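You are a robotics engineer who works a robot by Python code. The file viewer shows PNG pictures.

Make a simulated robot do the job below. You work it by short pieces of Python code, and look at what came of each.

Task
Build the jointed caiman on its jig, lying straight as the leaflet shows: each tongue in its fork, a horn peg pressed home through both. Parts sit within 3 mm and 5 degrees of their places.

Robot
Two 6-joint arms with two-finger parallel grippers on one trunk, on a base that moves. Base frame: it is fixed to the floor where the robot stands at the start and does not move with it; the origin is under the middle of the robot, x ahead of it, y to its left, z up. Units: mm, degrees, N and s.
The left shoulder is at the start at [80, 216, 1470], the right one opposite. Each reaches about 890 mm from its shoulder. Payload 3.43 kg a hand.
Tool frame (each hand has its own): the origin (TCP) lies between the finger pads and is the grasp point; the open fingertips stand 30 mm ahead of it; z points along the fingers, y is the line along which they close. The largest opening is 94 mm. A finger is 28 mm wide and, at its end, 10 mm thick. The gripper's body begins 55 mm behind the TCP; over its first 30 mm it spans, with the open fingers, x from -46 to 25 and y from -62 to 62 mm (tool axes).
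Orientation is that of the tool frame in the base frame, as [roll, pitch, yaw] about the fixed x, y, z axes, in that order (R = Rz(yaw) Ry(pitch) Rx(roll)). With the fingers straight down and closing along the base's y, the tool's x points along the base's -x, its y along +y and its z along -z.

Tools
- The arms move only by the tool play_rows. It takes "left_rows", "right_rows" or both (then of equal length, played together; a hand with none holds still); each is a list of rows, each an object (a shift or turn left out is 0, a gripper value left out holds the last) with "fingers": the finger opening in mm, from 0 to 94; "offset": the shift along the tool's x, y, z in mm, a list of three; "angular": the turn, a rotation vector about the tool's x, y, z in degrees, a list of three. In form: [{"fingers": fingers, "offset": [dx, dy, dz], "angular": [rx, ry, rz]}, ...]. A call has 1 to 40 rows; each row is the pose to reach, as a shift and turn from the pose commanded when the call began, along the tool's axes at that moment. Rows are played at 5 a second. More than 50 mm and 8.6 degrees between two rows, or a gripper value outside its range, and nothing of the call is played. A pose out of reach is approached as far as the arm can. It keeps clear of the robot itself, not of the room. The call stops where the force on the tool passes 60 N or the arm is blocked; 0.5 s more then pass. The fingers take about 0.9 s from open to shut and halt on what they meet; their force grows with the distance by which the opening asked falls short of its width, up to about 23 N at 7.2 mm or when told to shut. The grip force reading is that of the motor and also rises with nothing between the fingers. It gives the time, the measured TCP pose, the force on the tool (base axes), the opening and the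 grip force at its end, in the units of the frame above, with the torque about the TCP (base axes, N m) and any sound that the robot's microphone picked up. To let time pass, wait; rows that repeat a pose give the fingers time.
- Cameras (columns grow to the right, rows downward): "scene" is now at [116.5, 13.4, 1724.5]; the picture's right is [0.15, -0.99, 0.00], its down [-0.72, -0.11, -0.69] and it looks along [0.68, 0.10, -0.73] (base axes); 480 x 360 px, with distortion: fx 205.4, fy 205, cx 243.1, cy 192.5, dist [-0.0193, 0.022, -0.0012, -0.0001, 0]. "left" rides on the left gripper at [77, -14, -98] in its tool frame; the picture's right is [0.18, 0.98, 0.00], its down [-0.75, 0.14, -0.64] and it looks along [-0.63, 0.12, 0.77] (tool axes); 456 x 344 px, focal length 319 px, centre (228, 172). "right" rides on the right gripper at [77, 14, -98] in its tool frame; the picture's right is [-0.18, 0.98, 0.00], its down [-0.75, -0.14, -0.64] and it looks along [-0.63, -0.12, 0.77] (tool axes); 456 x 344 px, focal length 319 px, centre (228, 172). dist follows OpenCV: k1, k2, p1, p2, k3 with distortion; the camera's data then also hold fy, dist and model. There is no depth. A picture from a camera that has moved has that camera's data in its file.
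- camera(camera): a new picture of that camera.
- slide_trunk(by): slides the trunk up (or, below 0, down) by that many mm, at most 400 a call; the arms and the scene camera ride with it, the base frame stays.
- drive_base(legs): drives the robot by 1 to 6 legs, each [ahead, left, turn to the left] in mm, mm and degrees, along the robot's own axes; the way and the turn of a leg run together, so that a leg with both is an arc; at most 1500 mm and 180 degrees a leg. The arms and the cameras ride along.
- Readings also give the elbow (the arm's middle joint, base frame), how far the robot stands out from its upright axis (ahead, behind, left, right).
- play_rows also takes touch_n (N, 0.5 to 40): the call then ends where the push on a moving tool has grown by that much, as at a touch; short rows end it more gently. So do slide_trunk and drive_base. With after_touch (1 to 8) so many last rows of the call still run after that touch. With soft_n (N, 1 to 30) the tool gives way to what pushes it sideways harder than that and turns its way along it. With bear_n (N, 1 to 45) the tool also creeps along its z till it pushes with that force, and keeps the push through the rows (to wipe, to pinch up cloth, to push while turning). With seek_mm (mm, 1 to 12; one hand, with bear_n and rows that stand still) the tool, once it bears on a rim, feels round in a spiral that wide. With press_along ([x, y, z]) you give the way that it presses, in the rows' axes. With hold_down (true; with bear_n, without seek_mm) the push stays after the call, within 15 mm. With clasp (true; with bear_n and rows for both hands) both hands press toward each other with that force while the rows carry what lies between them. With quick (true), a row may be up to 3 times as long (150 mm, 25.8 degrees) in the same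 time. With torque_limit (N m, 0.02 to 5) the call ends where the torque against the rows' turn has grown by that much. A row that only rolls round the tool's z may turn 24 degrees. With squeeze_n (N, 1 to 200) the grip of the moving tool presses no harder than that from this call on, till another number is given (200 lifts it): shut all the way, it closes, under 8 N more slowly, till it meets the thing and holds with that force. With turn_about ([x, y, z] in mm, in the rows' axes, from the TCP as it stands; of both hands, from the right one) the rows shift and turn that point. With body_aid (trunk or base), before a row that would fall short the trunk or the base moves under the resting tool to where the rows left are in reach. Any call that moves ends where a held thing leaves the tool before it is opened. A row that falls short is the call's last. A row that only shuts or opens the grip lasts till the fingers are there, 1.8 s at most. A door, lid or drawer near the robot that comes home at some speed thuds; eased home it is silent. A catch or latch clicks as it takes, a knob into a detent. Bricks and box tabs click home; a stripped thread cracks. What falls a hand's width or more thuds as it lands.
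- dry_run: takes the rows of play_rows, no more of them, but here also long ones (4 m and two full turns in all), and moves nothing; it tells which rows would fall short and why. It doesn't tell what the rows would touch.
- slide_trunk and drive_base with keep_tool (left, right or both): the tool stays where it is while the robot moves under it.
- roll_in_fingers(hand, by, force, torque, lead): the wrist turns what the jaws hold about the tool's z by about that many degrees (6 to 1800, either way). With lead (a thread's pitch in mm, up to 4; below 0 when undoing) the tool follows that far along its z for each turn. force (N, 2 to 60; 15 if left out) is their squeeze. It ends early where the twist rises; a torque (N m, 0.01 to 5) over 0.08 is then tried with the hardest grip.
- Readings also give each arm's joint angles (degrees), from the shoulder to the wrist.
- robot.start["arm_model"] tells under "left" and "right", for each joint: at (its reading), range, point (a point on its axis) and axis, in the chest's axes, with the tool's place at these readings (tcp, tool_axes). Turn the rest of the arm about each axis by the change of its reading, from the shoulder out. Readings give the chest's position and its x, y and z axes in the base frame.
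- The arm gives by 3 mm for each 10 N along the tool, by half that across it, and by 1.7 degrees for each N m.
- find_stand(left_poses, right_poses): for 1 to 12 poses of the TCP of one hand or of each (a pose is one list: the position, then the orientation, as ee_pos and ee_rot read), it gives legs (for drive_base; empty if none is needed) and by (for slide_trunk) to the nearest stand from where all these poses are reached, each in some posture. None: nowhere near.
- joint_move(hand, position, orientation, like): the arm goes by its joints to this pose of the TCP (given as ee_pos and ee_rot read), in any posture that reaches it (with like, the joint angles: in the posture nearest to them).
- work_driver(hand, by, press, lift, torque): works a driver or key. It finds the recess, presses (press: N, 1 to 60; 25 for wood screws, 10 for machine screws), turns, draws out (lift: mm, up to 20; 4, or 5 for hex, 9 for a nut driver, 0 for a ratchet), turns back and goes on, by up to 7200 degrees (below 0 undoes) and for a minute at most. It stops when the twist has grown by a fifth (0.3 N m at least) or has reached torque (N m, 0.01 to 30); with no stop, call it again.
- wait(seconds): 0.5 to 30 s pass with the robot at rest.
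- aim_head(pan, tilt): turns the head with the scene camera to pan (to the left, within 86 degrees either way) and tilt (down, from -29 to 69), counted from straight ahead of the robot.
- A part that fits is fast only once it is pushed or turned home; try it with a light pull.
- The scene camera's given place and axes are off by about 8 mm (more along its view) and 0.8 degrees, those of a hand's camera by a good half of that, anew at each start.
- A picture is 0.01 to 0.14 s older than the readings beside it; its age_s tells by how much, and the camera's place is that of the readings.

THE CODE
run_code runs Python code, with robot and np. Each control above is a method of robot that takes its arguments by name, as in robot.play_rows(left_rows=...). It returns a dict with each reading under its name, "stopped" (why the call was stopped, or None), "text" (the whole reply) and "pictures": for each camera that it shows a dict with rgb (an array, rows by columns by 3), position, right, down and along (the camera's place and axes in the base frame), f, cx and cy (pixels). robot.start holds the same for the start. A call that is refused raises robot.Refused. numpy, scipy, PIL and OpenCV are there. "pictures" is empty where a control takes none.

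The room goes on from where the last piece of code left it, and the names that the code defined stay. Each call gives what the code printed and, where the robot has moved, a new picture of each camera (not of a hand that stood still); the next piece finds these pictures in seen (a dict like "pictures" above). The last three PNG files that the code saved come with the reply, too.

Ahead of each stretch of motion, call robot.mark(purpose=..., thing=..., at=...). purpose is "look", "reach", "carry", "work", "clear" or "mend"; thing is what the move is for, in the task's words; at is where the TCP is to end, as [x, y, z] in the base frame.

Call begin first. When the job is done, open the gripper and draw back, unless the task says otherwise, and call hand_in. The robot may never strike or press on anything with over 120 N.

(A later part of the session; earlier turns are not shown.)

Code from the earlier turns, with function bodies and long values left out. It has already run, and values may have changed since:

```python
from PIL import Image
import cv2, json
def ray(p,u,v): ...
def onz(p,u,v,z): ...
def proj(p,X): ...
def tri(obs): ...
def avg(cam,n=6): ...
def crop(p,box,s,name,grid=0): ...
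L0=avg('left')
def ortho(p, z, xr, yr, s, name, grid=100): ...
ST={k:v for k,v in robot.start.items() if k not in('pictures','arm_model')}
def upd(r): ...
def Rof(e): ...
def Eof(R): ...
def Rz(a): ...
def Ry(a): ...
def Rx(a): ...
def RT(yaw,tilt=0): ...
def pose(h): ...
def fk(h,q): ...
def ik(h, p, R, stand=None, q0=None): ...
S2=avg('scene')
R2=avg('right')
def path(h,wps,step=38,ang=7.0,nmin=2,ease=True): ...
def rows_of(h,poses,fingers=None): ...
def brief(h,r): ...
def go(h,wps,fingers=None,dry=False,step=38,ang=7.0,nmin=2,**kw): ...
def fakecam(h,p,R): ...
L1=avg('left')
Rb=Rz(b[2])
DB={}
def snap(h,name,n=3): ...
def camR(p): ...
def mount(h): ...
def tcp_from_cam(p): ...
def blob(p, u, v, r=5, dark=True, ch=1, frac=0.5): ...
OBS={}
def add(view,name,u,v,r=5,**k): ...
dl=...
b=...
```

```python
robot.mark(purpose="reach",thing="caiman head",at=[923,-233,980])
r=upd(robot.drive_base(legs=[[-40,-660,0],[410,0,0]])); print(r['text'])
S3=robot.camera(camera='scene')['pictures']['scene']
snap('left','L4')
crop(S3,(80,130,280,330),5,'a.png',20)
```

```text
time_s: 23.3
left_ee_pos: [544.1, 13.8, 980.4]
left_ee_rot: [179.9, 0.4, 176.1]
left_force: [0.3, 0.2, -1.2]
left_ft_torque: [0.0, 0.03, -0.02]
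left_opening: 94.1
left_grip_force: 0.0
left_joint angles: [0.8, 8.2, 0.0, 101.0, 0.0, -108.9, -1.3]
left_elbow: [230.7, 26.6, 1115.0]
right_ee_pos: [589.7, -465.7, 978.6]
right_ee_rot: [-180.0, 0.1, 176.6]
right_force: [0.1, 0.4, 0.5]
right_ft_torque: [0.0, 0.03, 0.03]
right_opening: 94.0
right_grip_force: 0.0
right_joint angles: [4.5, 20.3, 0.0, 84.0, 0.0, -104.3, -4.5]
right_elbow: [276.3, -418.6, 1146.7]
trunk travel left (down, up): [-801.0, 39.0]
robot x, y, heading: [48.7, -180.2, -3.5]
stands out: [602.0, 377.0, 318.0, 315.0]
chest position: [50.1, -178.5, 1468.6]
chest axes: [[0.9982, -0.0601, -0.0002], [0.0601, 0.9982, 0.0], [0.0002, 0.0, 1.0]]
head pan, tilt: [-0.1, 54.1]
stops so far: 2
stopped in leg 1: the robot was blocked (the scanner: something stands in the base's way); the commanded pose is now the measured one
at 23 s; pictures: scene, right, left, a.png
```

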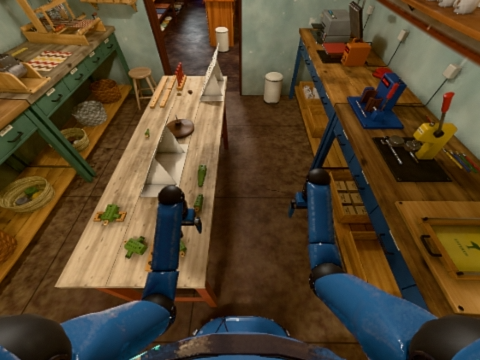

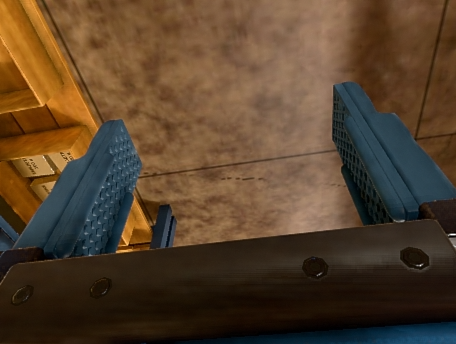

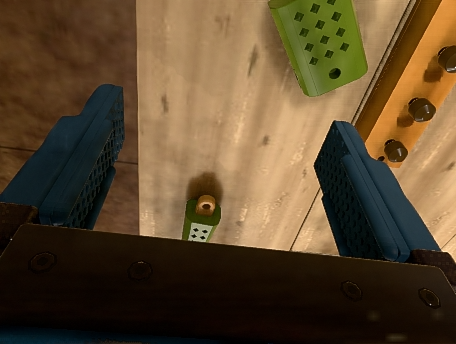

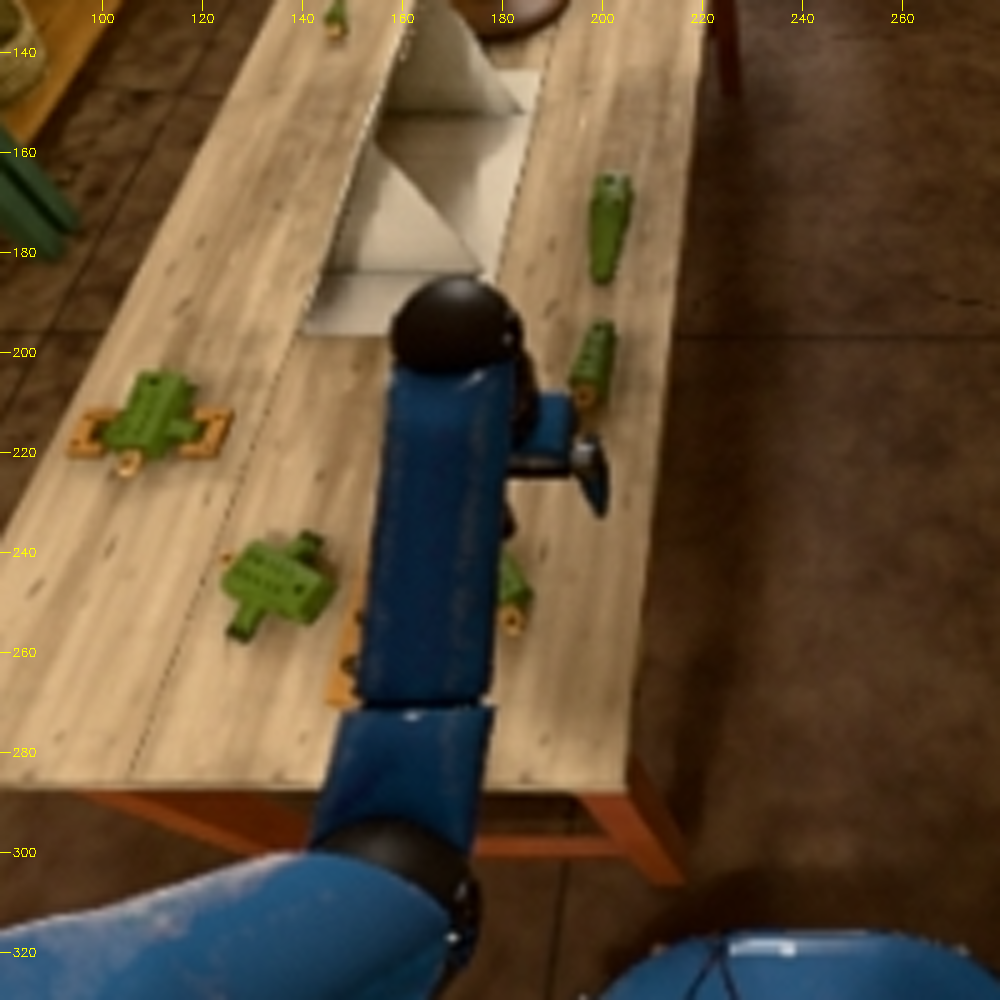

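```python
crop(S3,(0,0,480,360),3,'a.png',40)
ortho(S3,0,(-400,1800),(-1500,700),0.5,'b.png',100);
print(S3['position'])
```

```text
[ 159.  -185.6 1713.8]
at 23 s; pictures: a.png, b.png
```

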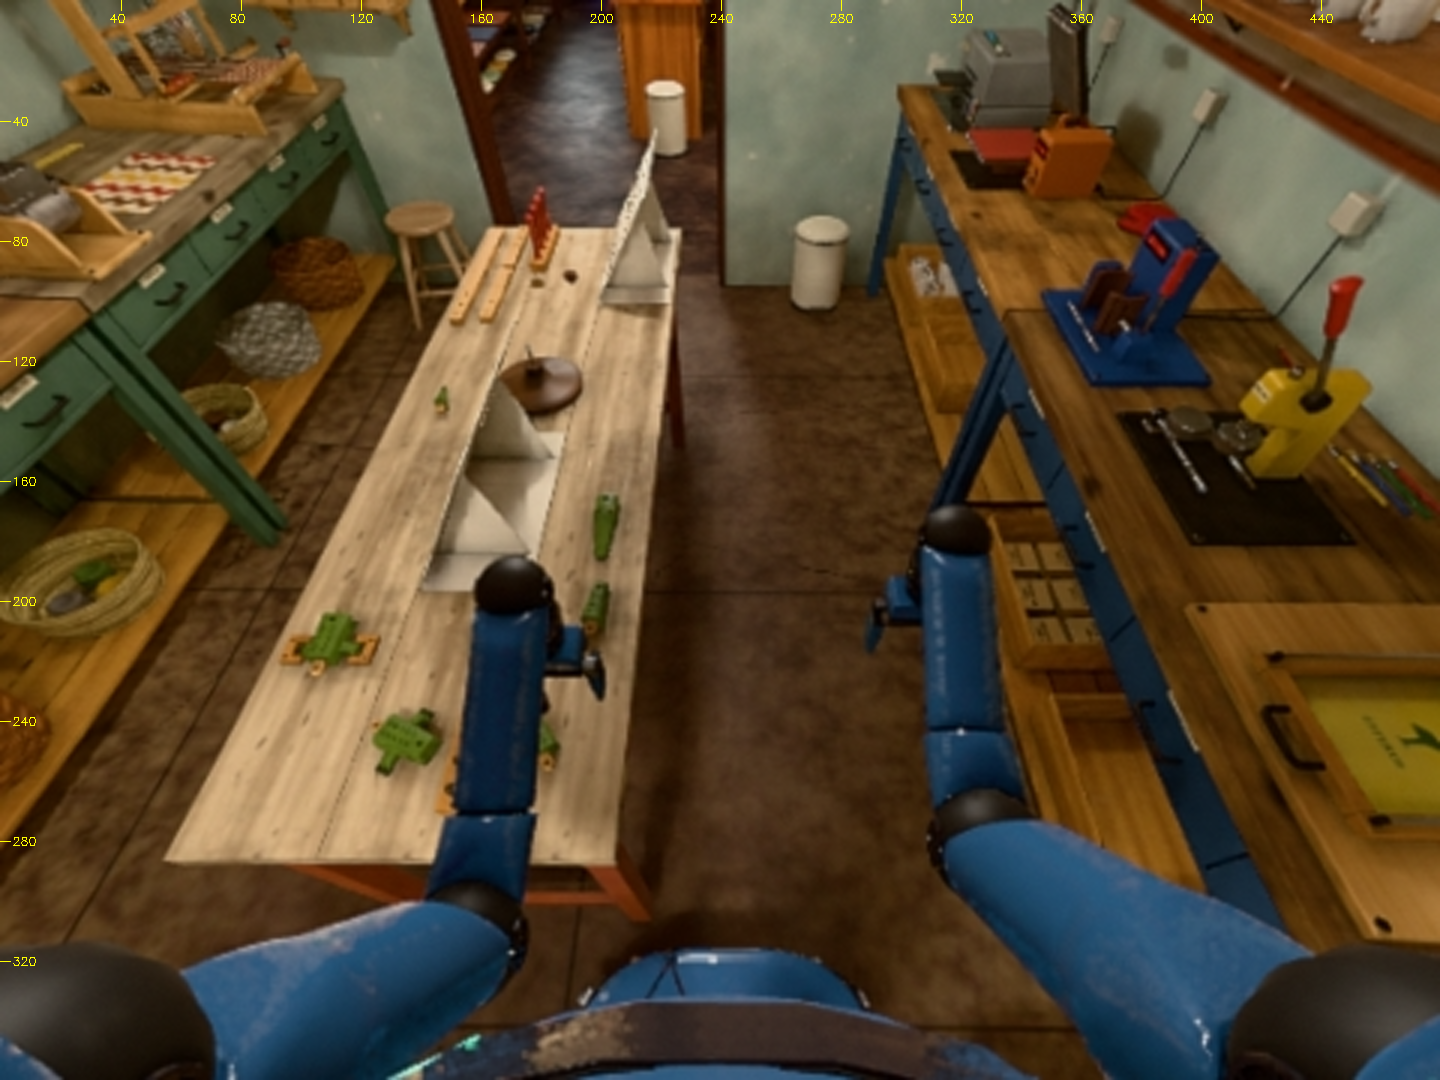

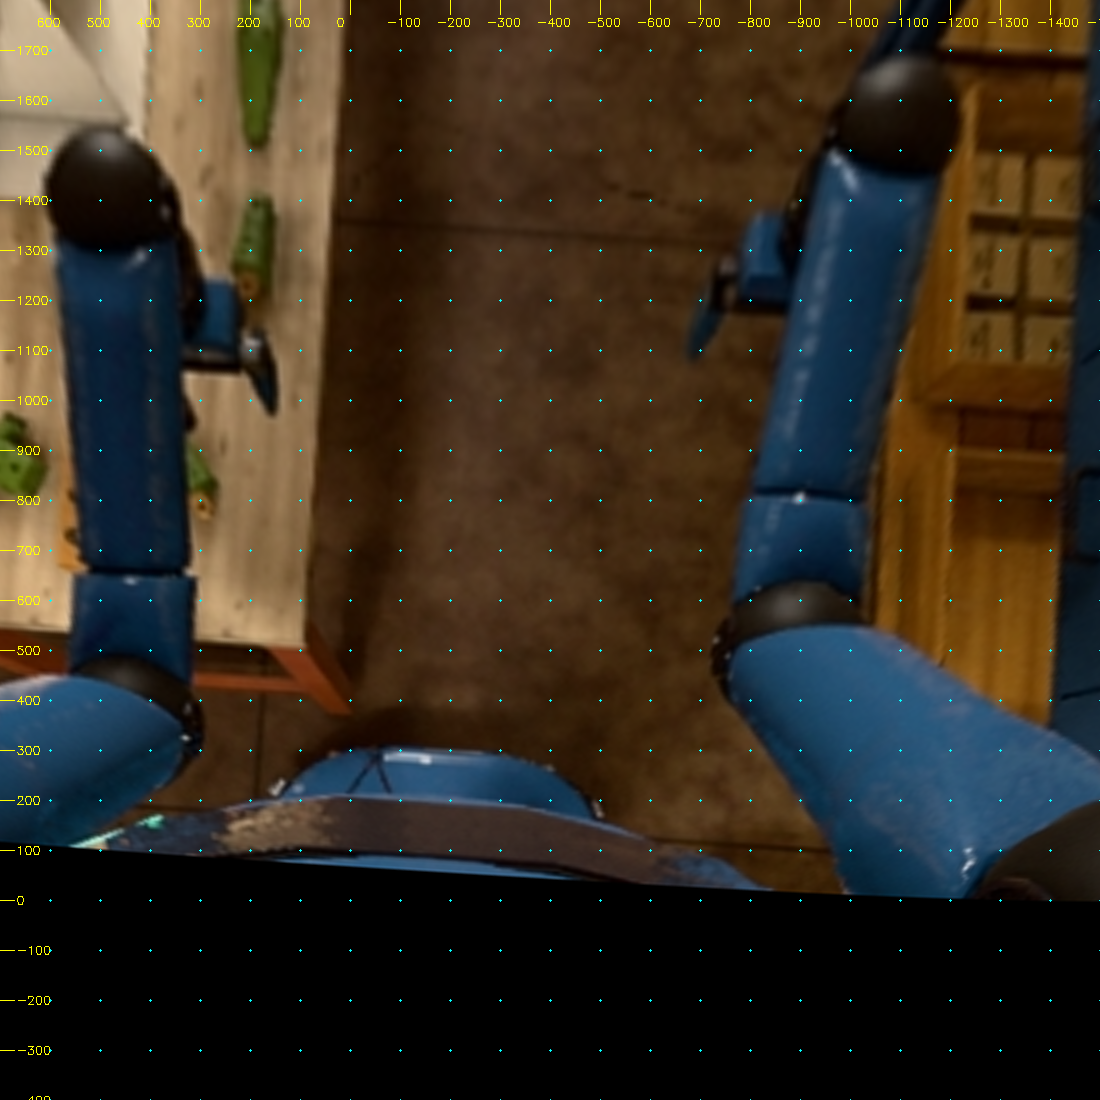

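```python
robot.mark(purpose="reach",thing="caiman head",at=[923,-233,980])
r=upd(robot.drive_base(legs=[[30,-215,0],[360,0,0]])); print(r['text'])
S4=robot.camera(camera='scene')['pictures']['scene']
snap('left','L5')
crop(S4,(0,0,480,360),3,'a.png',40)
```

```text
time_s: 25.5
left_ee_pos: [543.3, 12.1, 979.8]
left_ee_rot: [179.9, 0.4, 176.1]
left_force: [0.3, 0.0, 0.3]
left_ft_torque: [-0.02, -0.01, 0.01]
left_opening: 94.1
left_grip_force: 0.0
left_joint angles: [0.8, 8.2, 0.0, 101.0, 0.0, -108.9, -1.3]
left_elbow: [228.7, 28.4, 1116.7]
right_ee_pos: [589.6, -466.4, 979.7]
right_ee_rot: [-180.0, 0.1, 176.6]
right_force: [0.1, -0.5, 0.6]
right_ft_torque: [-0.05, -0.01, -0.02]
right_opening: 94.0
right_grip_force: 0.1
right_joint angles: [4.5, 20.3, 0.0, 84.0, 0.0, -104.3, -4.5]
right_elbow: [274.8, -418.6, 1141.8]
trunk travel left (down, up): [-801.0, 39.0]
robot x, y, heading: [50.3, -179.5, -3.5]
stands out: [602.0, 377.0, 316.0, 315.0]
chest position: [50.1, -180.9, 1469.2]
chest axes: [[0.9982, -0.0601, -0.0002], [0.0601, 0.9982, 0.0], [0.0002, 0.0, 1.0]]
head pan, tilt: [-0.1, 54.1]
stops so far: 3
stopped in leg 1: the robot was blocked (the scanner: something stands in the base's way); the commanded pose is now the measured one
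at 26 s; pictures: scene, a.png
```

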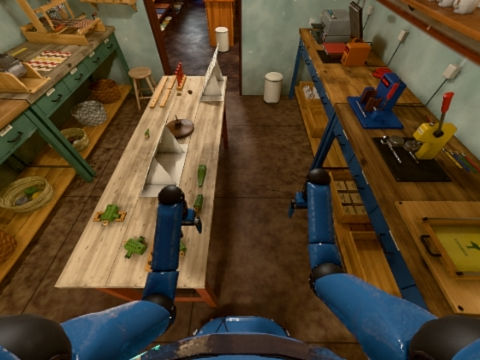

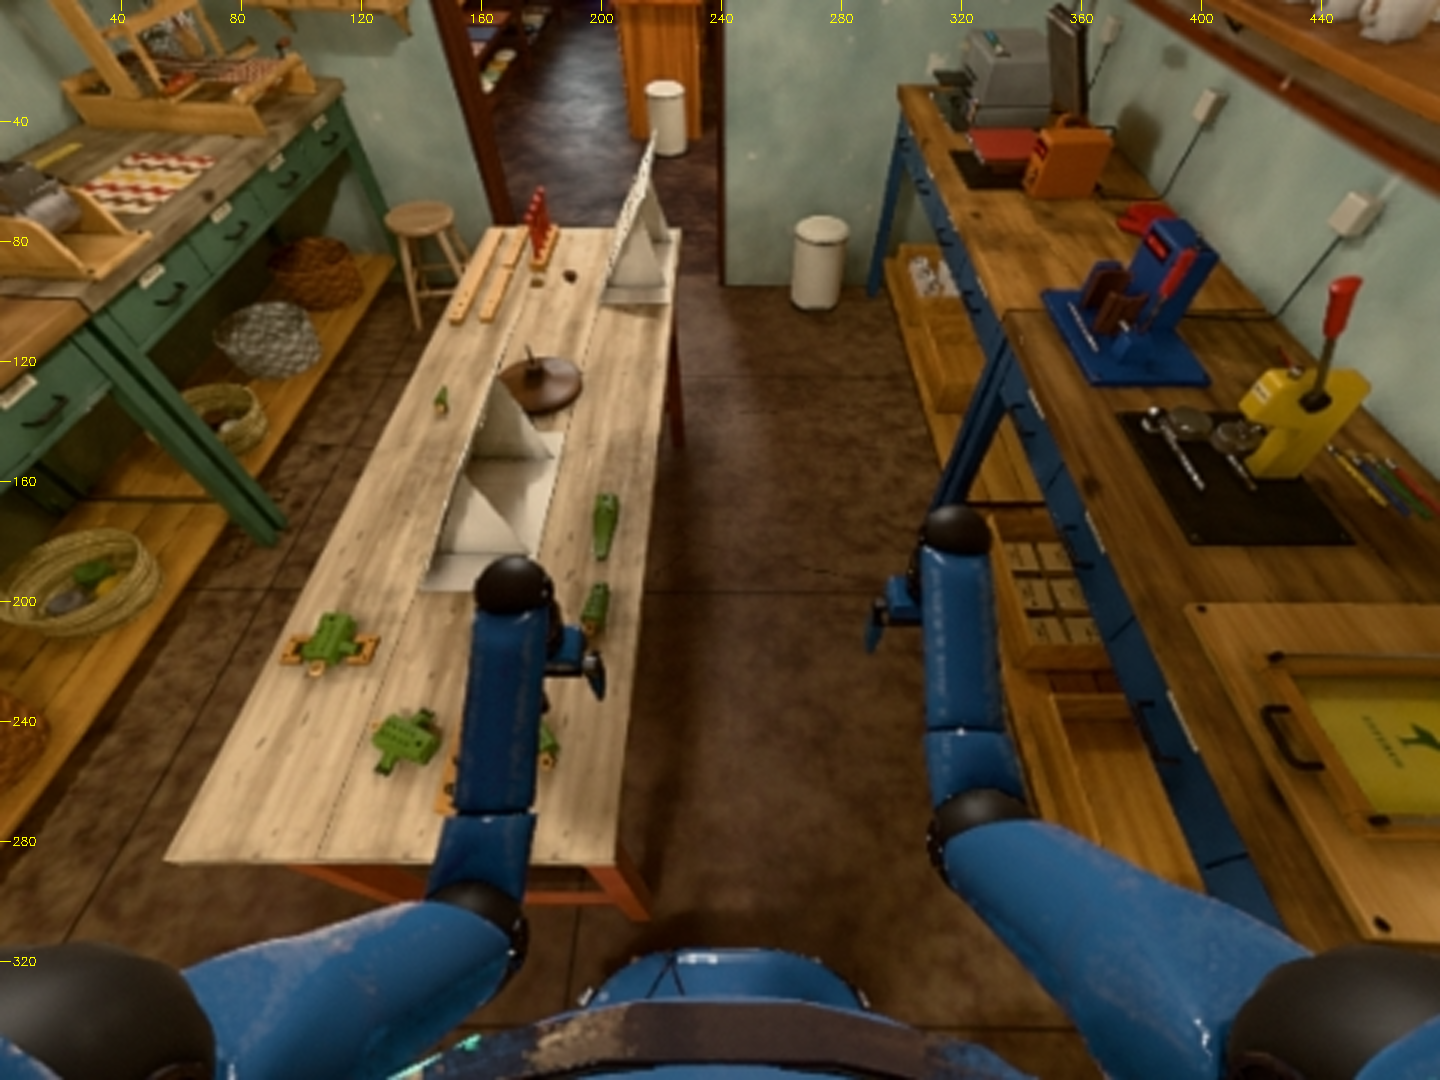

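```python
robot.mark(purpose="look",thing="floor beside the base, where the scanner found something",at=ST['right_ee_pos'])
rows=[{'angular':[0,0,float(a)]} for a in (12,34,56,78,100,122,142,155)]
r=upd(robot.play_rows(right_rows=rows));brief('right',r)
p=snap('right','R3')
Image.fromarray(cv2.resize(p['rgb'][::-1,::-1].copy(),None,fx=3,fy=3,interpolation=cv2.INTER_CUBIC)).save('a.png')
ortho(p,0,(-900,700),(-1300,300),0.6,'b.png',100);
```

```text
right t 27.5 pos [590.0, -466.8, 979.5] rot [-180.0, 0.2, 21.6] F [-0.6, -0.3, -0.4] T [-0.04, 0.0, 0.04] open 94.0 grip 0.0 stopped: None
   | right joints allow a turn about the tool's z of: [20.0, -320.0]
at 28 s; pictures: scene, right, a.png, b.png
```

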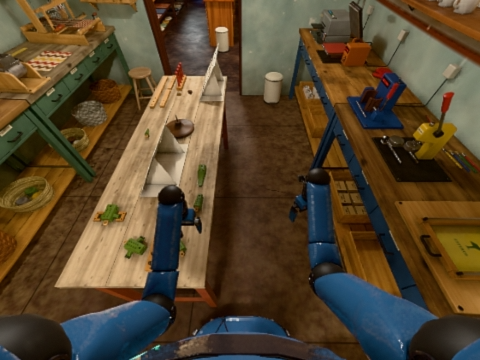

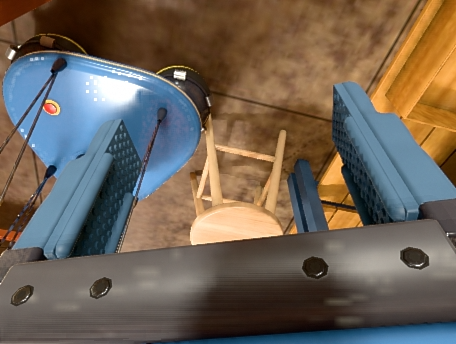

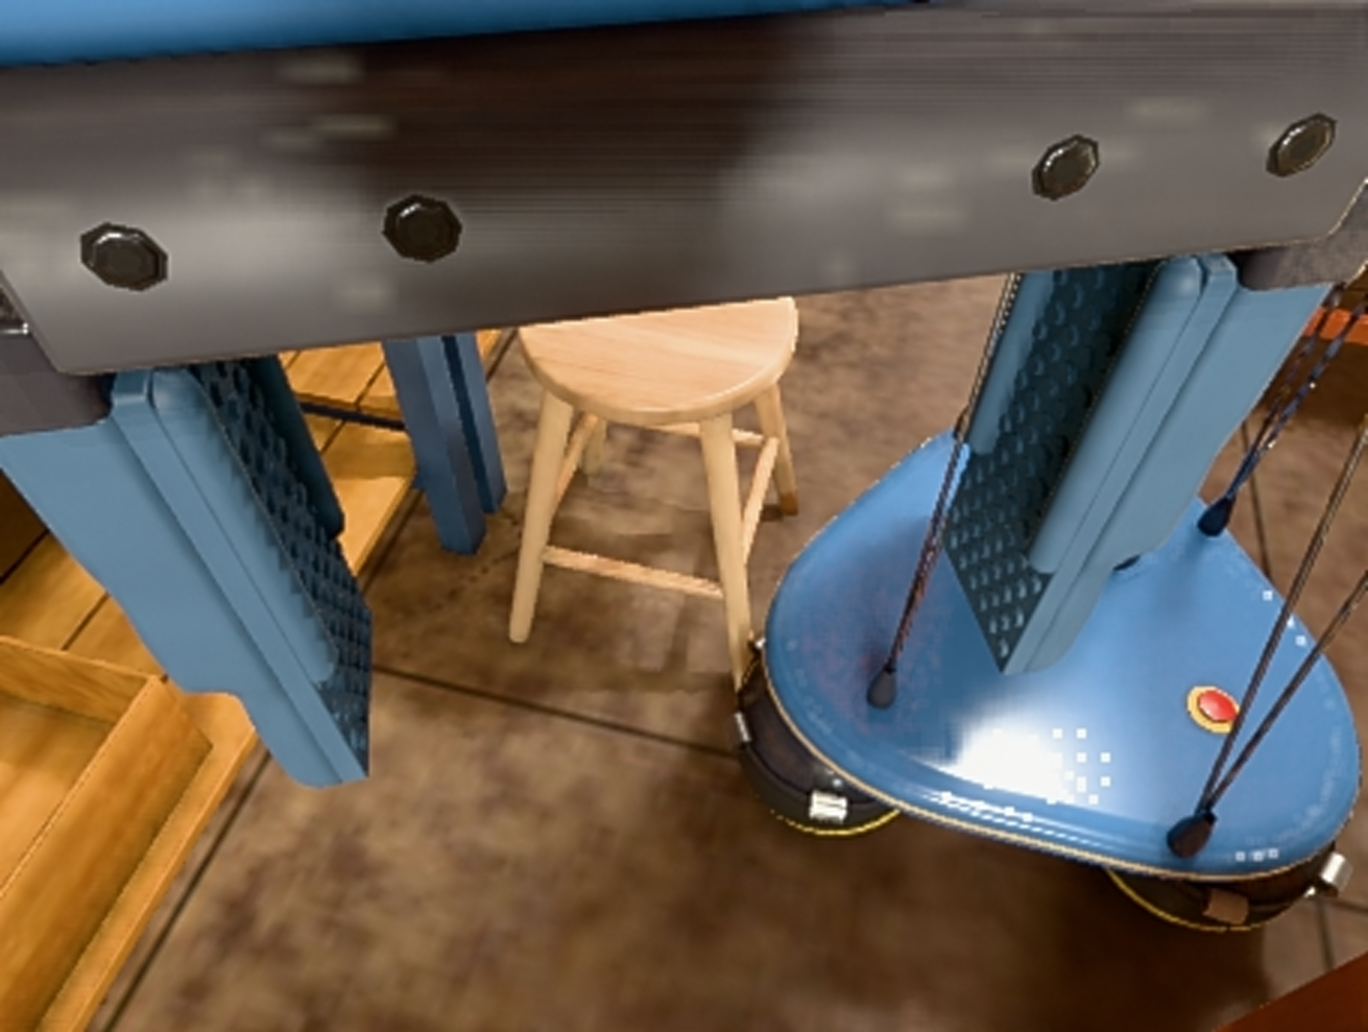

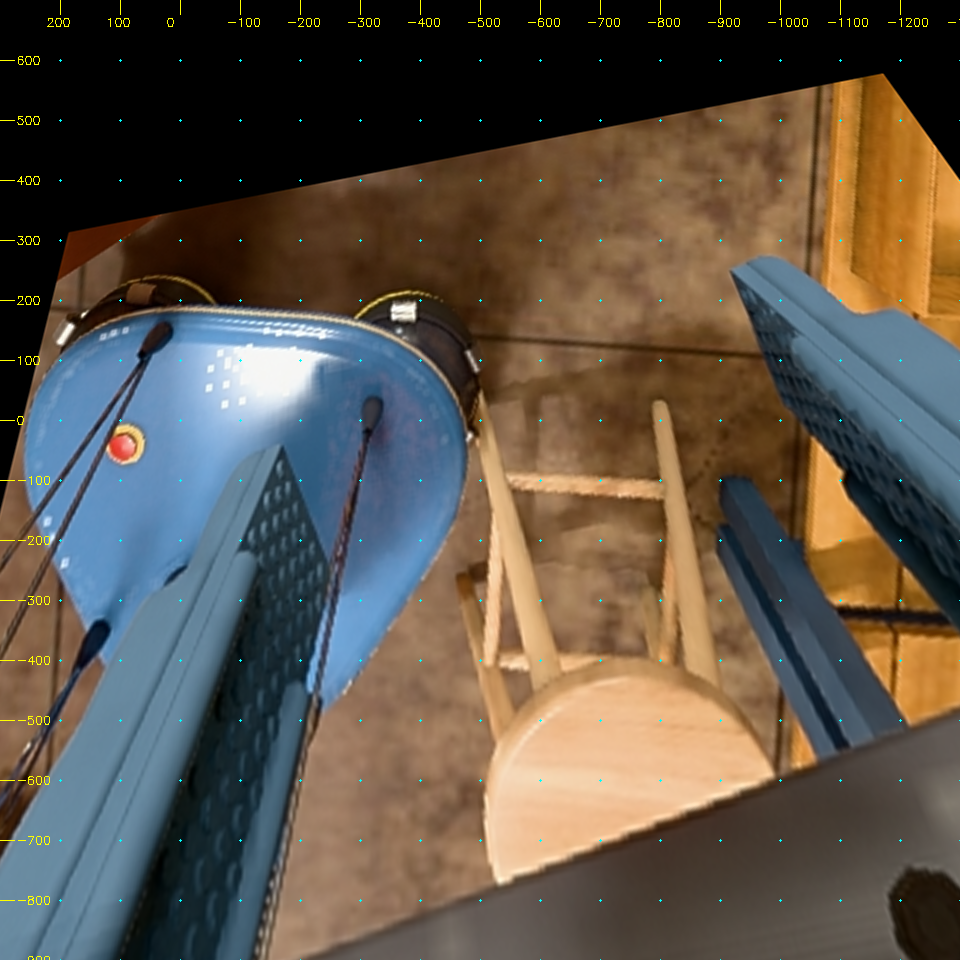

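```python
for cz in (1280,1320):
  for t in (20,25,28):
    print(cz,t,*ik('right',(968,0,856),RT(-2,t),(105,-145,46,cz),q0=[20,40,0,50,0,-70,0]))
robot.mark(purpose="reach",thing="caiman head",at=[673,78,980])
r=upd(robot.drive_base(legs=[[66,13,49.5]])); print(r['text'])
snap('right','R4');snap('left','L6')
```

```text
1280 20 [ 23.61  53.57   0.    34.77  -8.64 -70.23  26.02] 0.0 [ 605.46 -118.07 1094.82]
1280 25 [ 22.97  48.59   0.    43.3  -11.02 -69.35  26.87] 0.0 [ 588.23 -121.6  1068.32]
1280 28 [ 22.59  46.17   0.    47.08 -12.55 -68.09  27.51] 0.0 [ 578.97 -123.44 1055.97]
1320 20 [ 23.62  60.79   0.    12.48  -9.88 -55.07  28.73] 1.6 [ 624.73 -110.2  1175.7 ]
1320 25 [ 22.97  51.1    0.    31.12 -11.94 -59.87  29.  ] 0.0 [ 596.49 -118.09 1121.48]
1320 28 [ 22.59  47.92   0.    36.48 -13.53 -59.47  29.73] 0.0 [ 585.13 -120.78 1104.84]
time_s: 30.4
left_ee_pos: [283.2, 353.8, 980.2]
left_ee_rot: [-180.0, 0.2, -134.8]
left_force: [-0.3, 0.3, 0.2]
left_ft_torque: [0.0, -0.03, -0.02]
left_opening: 94.1
left_grip_force: 0.1
left_joint angles: [0.8, 8.2, 0.0, 101.0, 0.0, -108.9, -1.3]
left_elbow: [68.1, 125.4, 1116.1]
right_ee_pos: [675.2, 75.6, 978.9]
right_ee_rot: [-179.9, 0.2, 70.9]
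right_force: [-0.5, -0.5, -1.1]
right_ft_torque: [0.03, -0.01, 0.02]
right_opening: 94.0
right_grip_force: 0.1
right_joint angles: [4.5, 20.5, 0.0, 83.5, 0.0, -104.2, 150.3]
right_elbow: [435.7, -128.7, 1140.6]
trunk travel left (down, up): [-801.0, 39.0]
robot x, y, heading: [106.4, -145.6, 46.0]
stands out: [658.0, 404.0, 365.0, 363.0]
chest position: [104.6, -146.0, 1470.0]
chest axes: [[0.6986, 0.7155, 0.0], [-0.7155, 0.6986, 0.0005], [0.0004, -0.0003, 1.0]]
head pan, tilt: [-0.1, 54.1]
stops so far: 3
at 30 s; pictures: scene, right, left
```

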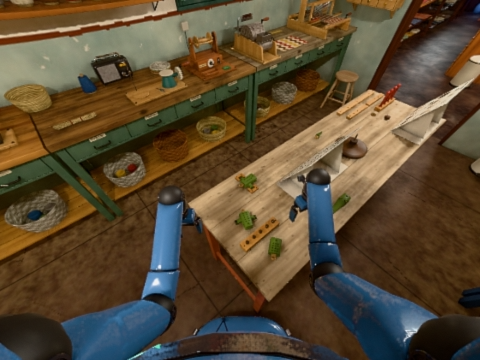

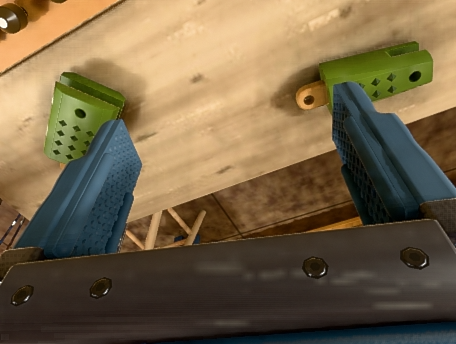

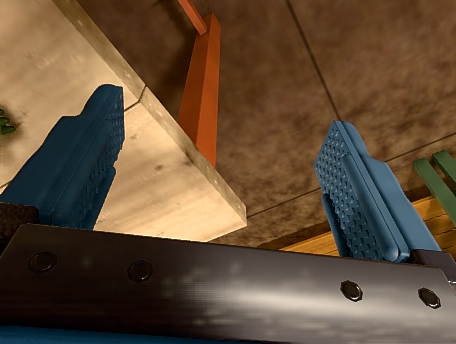

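```python
crop(DB['R4'],(285,30,445,125),7,'a.png',10)
crop(DB['R4'],(0,0,140,175),6,'b.png',10)
crop(DB['L4'],(255,0,456,180),6,'c.png',10)
add('R2','t_hole',288.7,192.3,r=6);add('R4','t_hole',415,76.5,r=8)
add('R2','t_tongue',290.5,118,r=0);add('R4','t_tongue',308.5,99.5,r=0)
for n in ('t_hole','t_tongue'): print(n,*tri([(DB[v],*uv) for v,uv in OBS[n].items()]))
for k in ('L4','L5','R3','R4','L6'):
    p=DB[k];t,R=tcp_from_cam(p);print(k,t,Eof(R),'read',p['tcp'],Eof(p['R']))
```

```text
t_hole [782.05  -5.53 861.18] [array([ 0., -0.]), array([0.2, 0.1])]
t_tongue [709.74   7.05 848.64] [array([ 0.1, -0.2]), array([0.3, 0.1])]
L4 [542.35  13.39 977.76] [179.97   0.27 176.06] read [544.1  13.8 980.4] [179.9   0.4 176.1]
L5 [543.59  11.82 978.67] [-179.96    0.35  176.02] read [543.3  12.1 979.8] [179.9   0.4 176.1]
R3 [ 589.9  -467.87  979.66] [-179.88    0.25   21.58] read [ 590.  -466.8  979.5] [180.    0.2  21.6]
R4 [674.44  74.02 981.59] [-179.9     0.27   70.88] read [675.2  75.6 978.9] [-179.9    0.2   70.9]
L6 [281.89 353.22 979.76] [ 179.98    0.27 -134.63] read [283.2 353.8 980.2] [-180.     0.2 -134.8]
at 30 s; pictures: a.png, b.png, c.png
```

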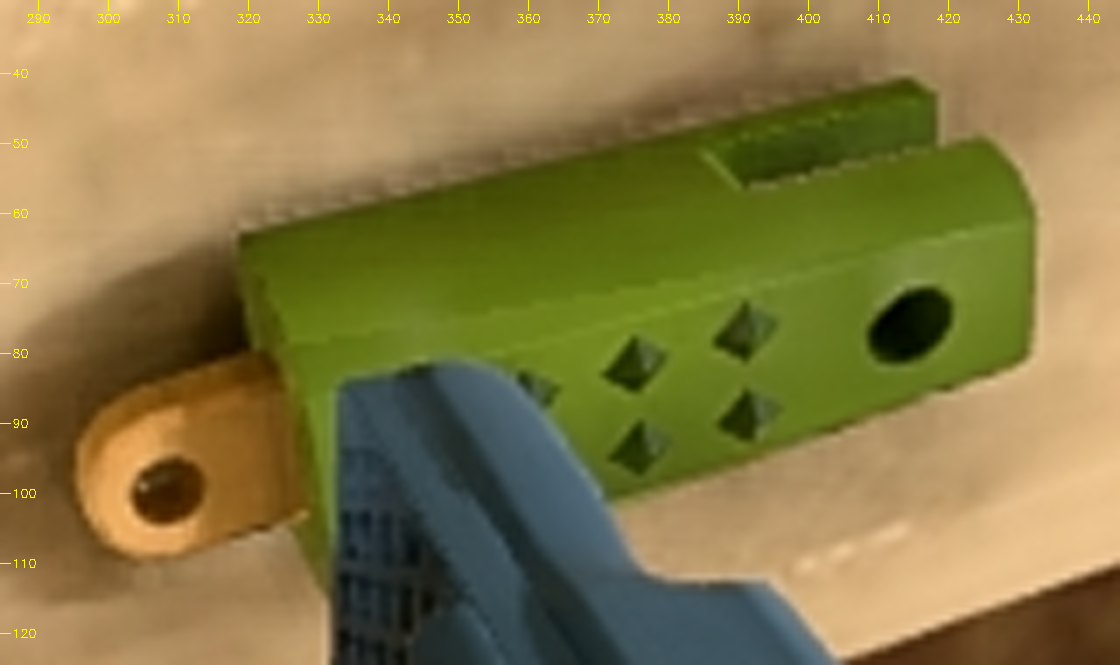

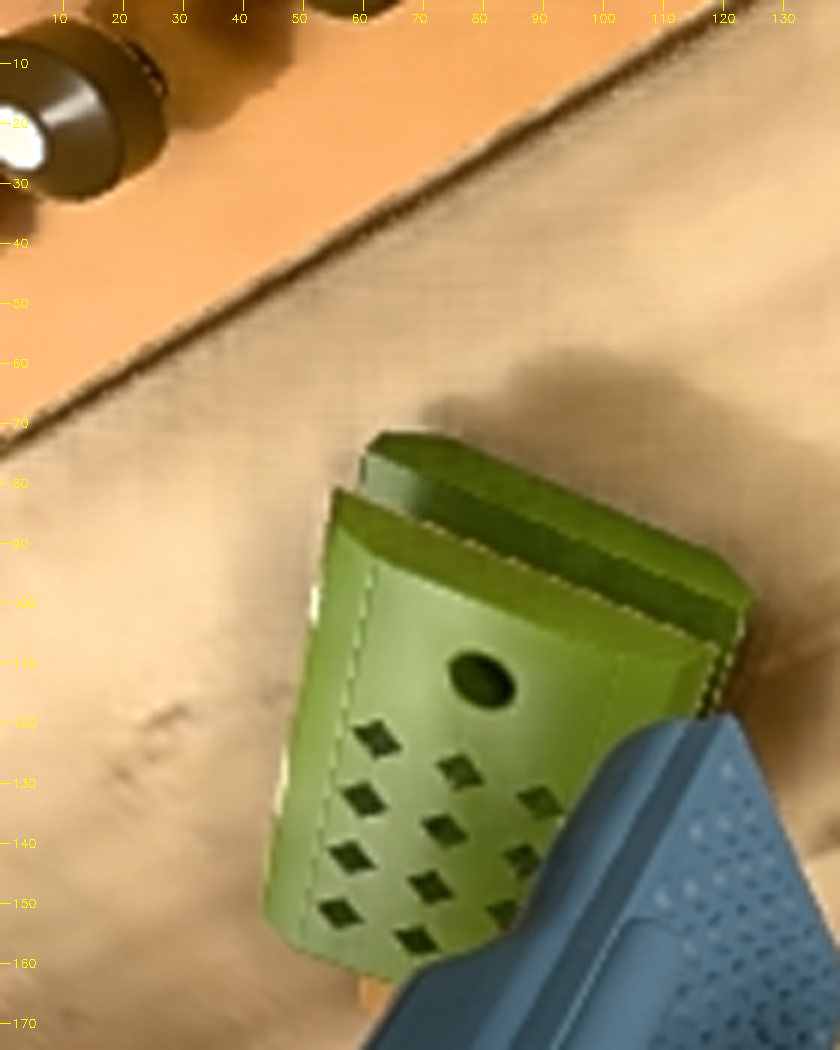

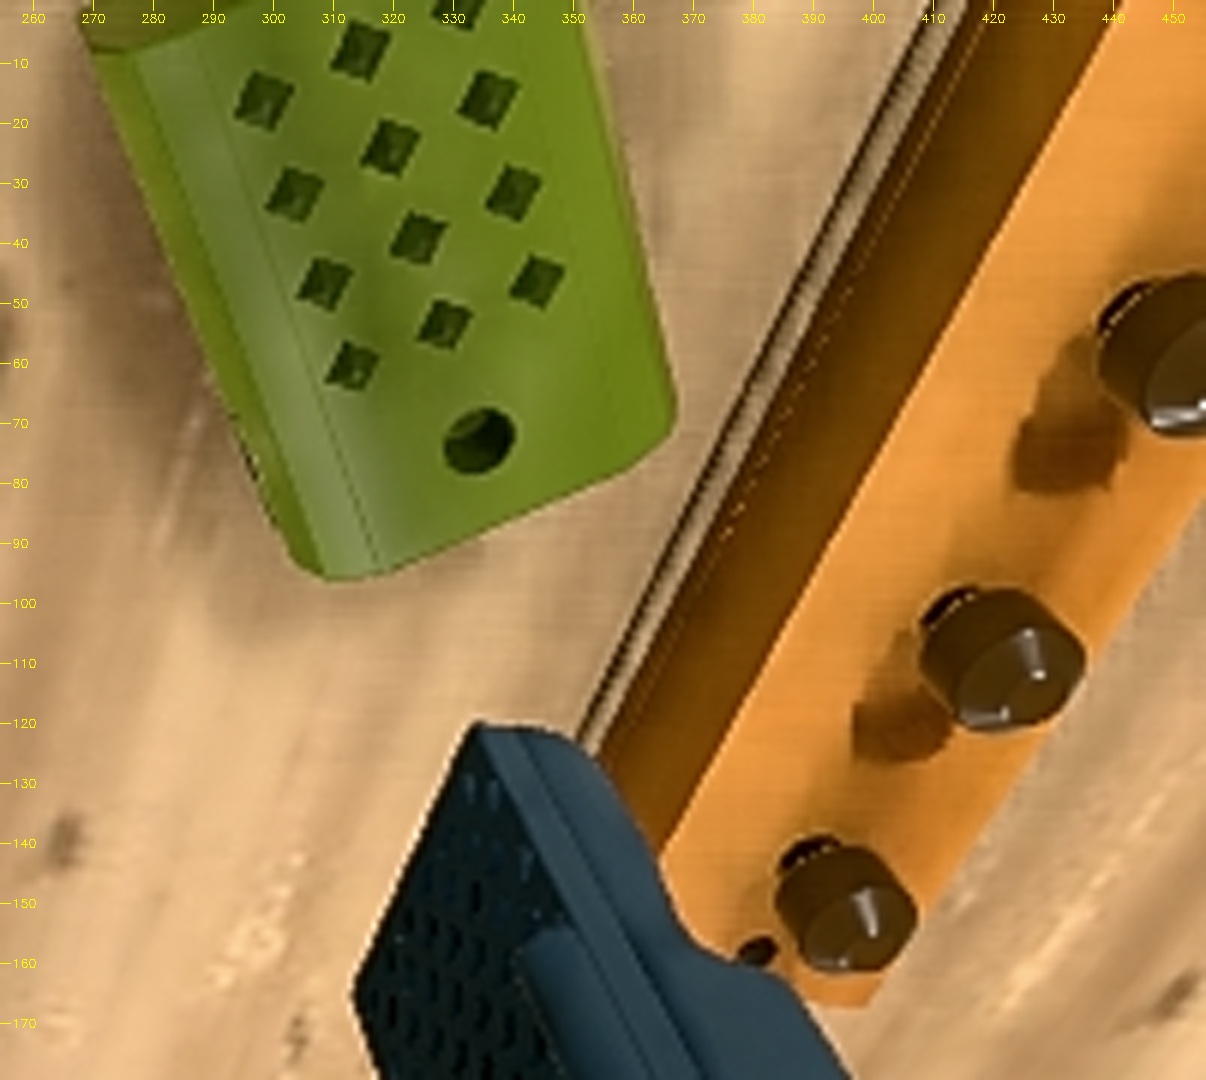

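```python
print('L4-L5 shift',cv2.phaseCorrelate(DB['L4']['rgb'][0:110,140:440,1].astype(np.float32),DB['L5']['rgb'][0:110,140:440,1].astype(np.float32)))
print('table edge',onz(DB['L6'],140,86,825),onz(DB['L6'],244,206,825),onz(DB['L6'],75,0,825))
robot.mark(purpose="reach",thing="caiman head",at=[835,0,1005])
go('right',[((745,20,990),RT(-52,7)),((835,0,1005),RT(-2,15))],ang=8.0,fingers=80)
p=snap('right','R5')
crop(p,(150,0,350,220),5,'a.png',10)
```

```text
L4-L5 shift ((1.086228802850684, 0.14173660929104415), 0.9126366916232639)
table edge [365.4 344.3 825. ] [370.38 516.57 825.  ] [357.54 270.86 825.  ]
right t 33.9 pos [834.5, -0.5, 1004.4] rot [-179.9, 14.9, 177.9] F [0.8, 0.9, 0.6] T [0.0, 0.01, 0.03] open 79.8 grip 0.0 stopped: None
   | right joints allow a turn about the tool's z of: [140.0, -200.0]
at 34 s; pictures: scene, right, a.png
```

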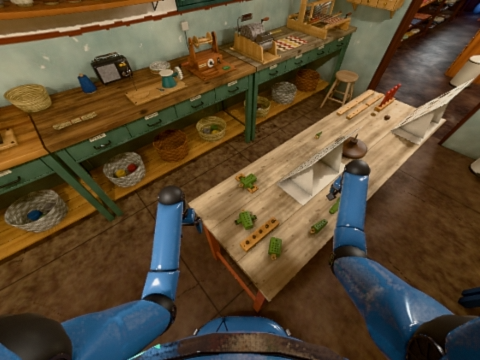

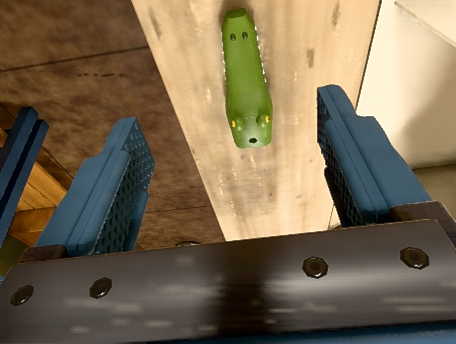

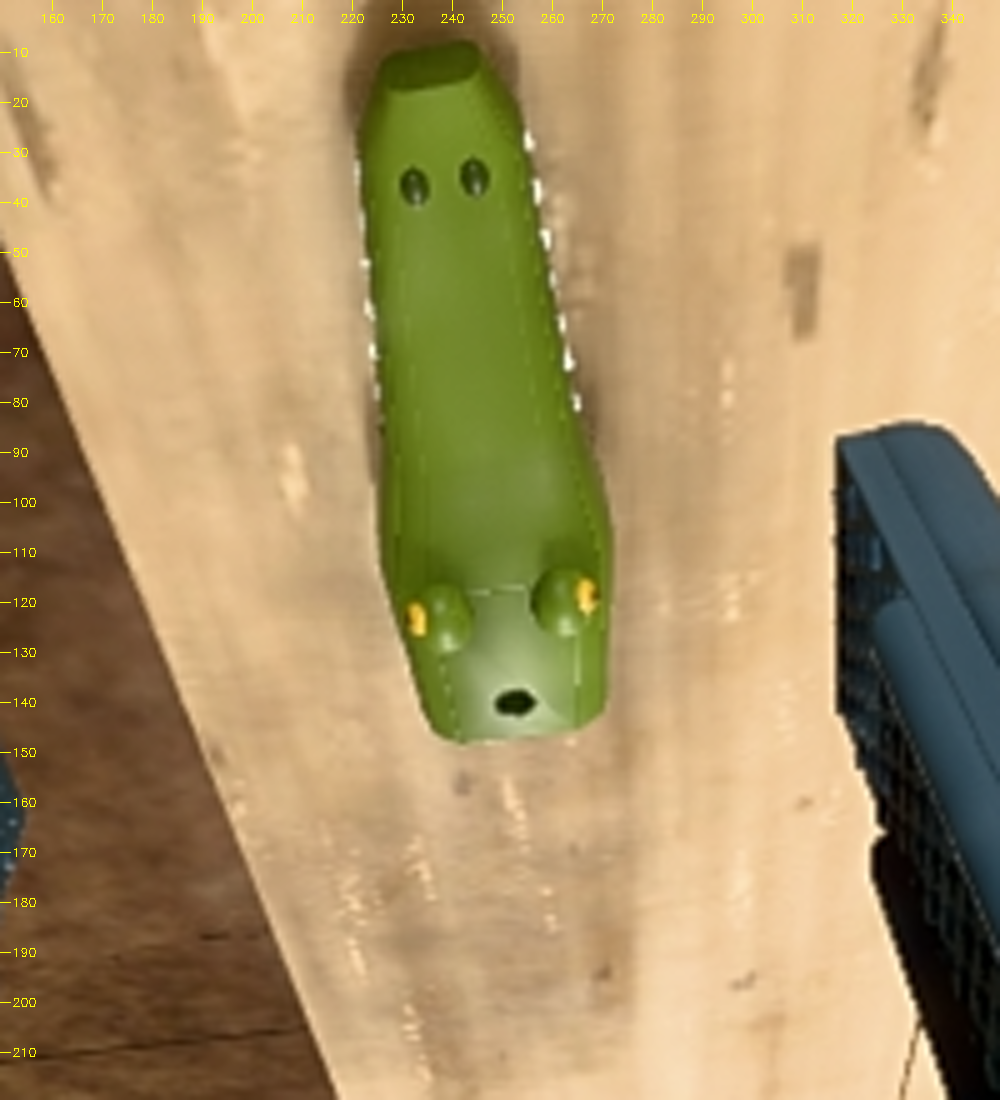

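```python
p=DB['R5']
ortho(p,845,(850,1020),(-50,50),6,'a.png',10)
print('hole',onz(p,252.5,139.8,860),'nostrils',onz(p,238.3,36,846),'eyes',onz(p,249.5,120.8,864),'snout',onz(p,235,13,835))
def fz(name,box,s): 
    x0,y0,x1,y1=box
    im=DB[name]['rgb'][y0:y1,x0:x1].astype(float)
    return cv2.resize((255*(im/255)**0.6).astype(np.uint8),None,fx=s,fy=s,interpolation=cv2.INTER_CUBIC)
for n,box,f in [('R3',(60,105,160,265),'b.png'),('R3',(320,70,420,230),'c.png')]:
    q=dict(DB[n]);q['rgb']=(255*(DB[n]['rgb']/255.)**0.7).astype(np.uint8);crop(q,box,7,f,10)
```

```text
hole [991.38  -3.33 860.  ] nostrils [880.3    3.71 846.  ] eyes [958.47  -1.52 864.  ] snout [867.33   4.29 835.  ]
at 34 s; pictures: a.png, b.png, c.png
```

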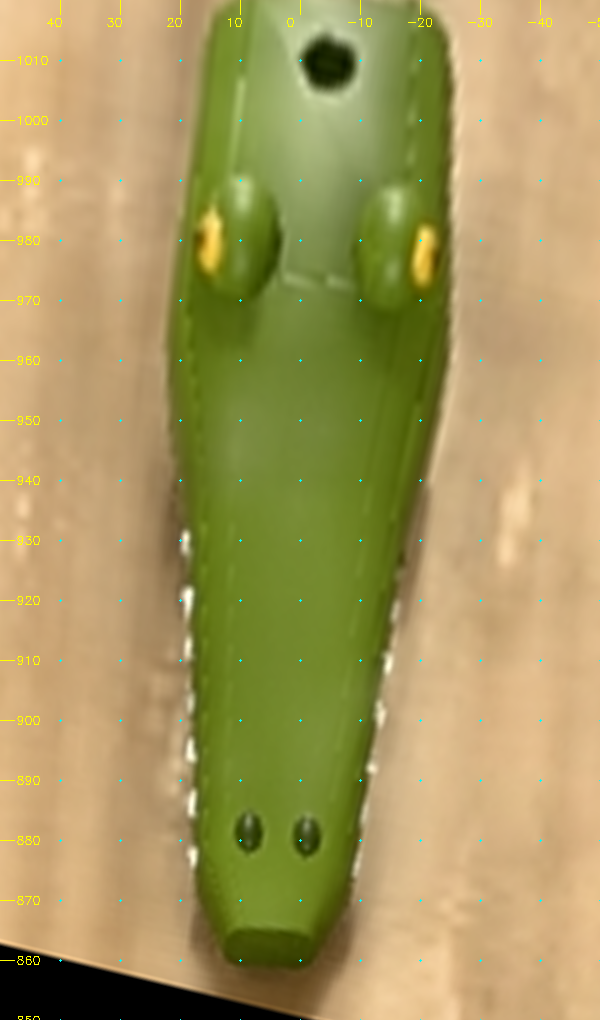

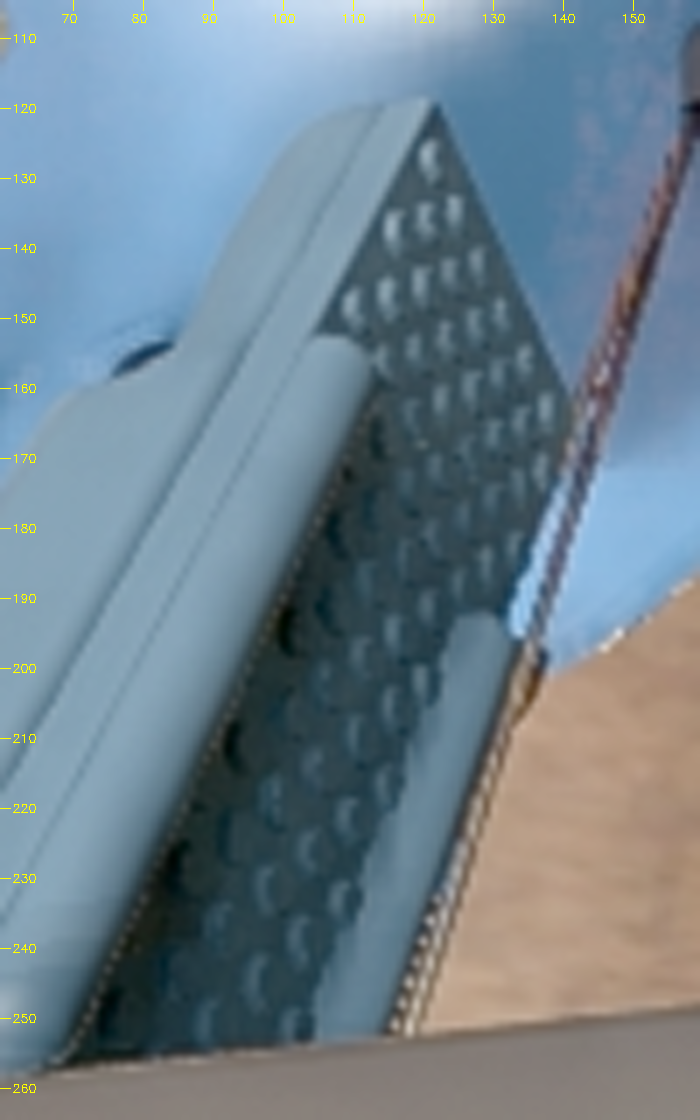

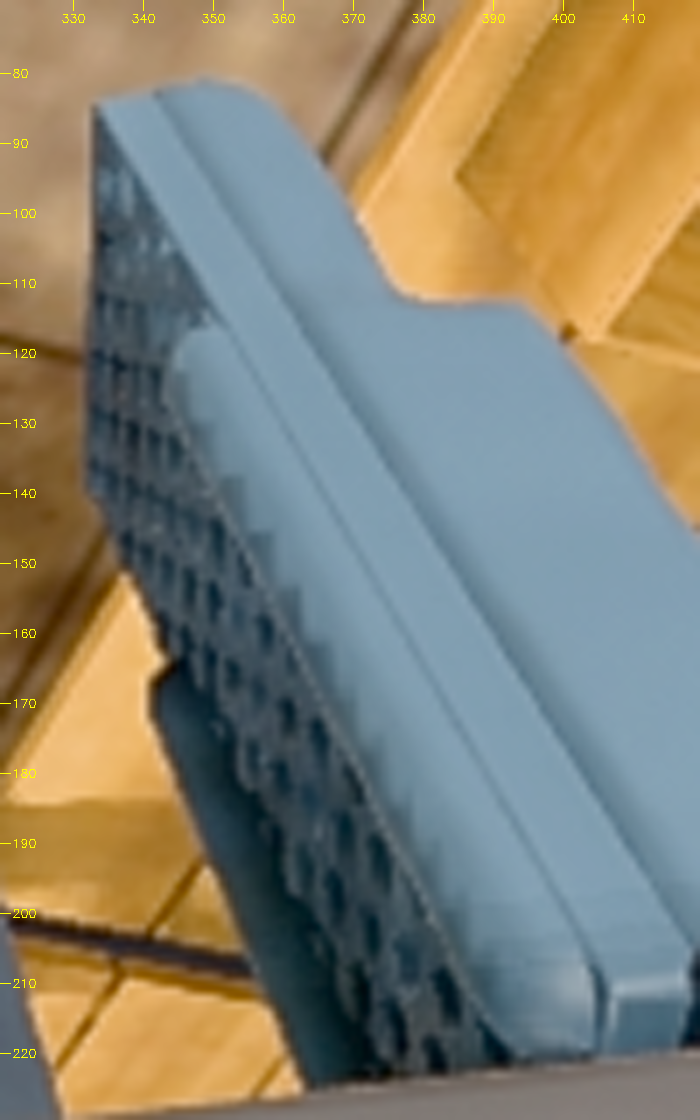

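```python
def tiles(items,name,r=8,s=16,cols=4,gamma=.7):
    out=[]
    for v,u0,v0 in items:
        p=DB[v] if isinstance(v,str) else v
        x0,y0=int(round(u0))-r,int(round(v0))-r
        im=cv2.copyMakeBorder(p['rgb'],40,40,40,40,cv2.BORDER_REPLICATE)[y0+40:y0+2*r+41,x0+40:x0+2*r+41]
        im=cv2.resize((255*(im/255.)**gamma).astype(np.uint8),None,fx=s,fy=s,interpolation=cv2.INTER_CUBIC)
        X,Y=int((u0-x0+.5)*s),int((v0-y0+.5)*s)
        cv2.drawMarker(im,(X,Y),(255,0,0),cv2.MARKER_CROSS,s*2,1)
        cv2.putText(im,'%s %.1f,%.1f'%(v if isinstance(v,str) else '',u0,v0),(3,14),0,.45,(255,255,255),1)
        out.append(im)
    while len(out)%cols: out.append(out[0]*0)
    Image.fromarray(np.vstack([np.hstack(out[i:i+cols]) for i in range(0,len(out),cols)])).save(name)
tiles([('R2',121.5,118.7),('R2',333,84.7),('R2',141.5,163.5),('R2',332,139.5),
       ('R5',134,116.5),('R5',317,87),('R5',154,161),('R5',317,142),
       ('L4',122,86.5),('L4',333.5,120),('L4',123.5,140),('L4',313.3,165),
       ('L3',122,86.5),('L3',333.5,120),('L3',123.5,140),('L3',313.3,165)],'a.png')
```

```text
at 34 s; pictures: a.png
```

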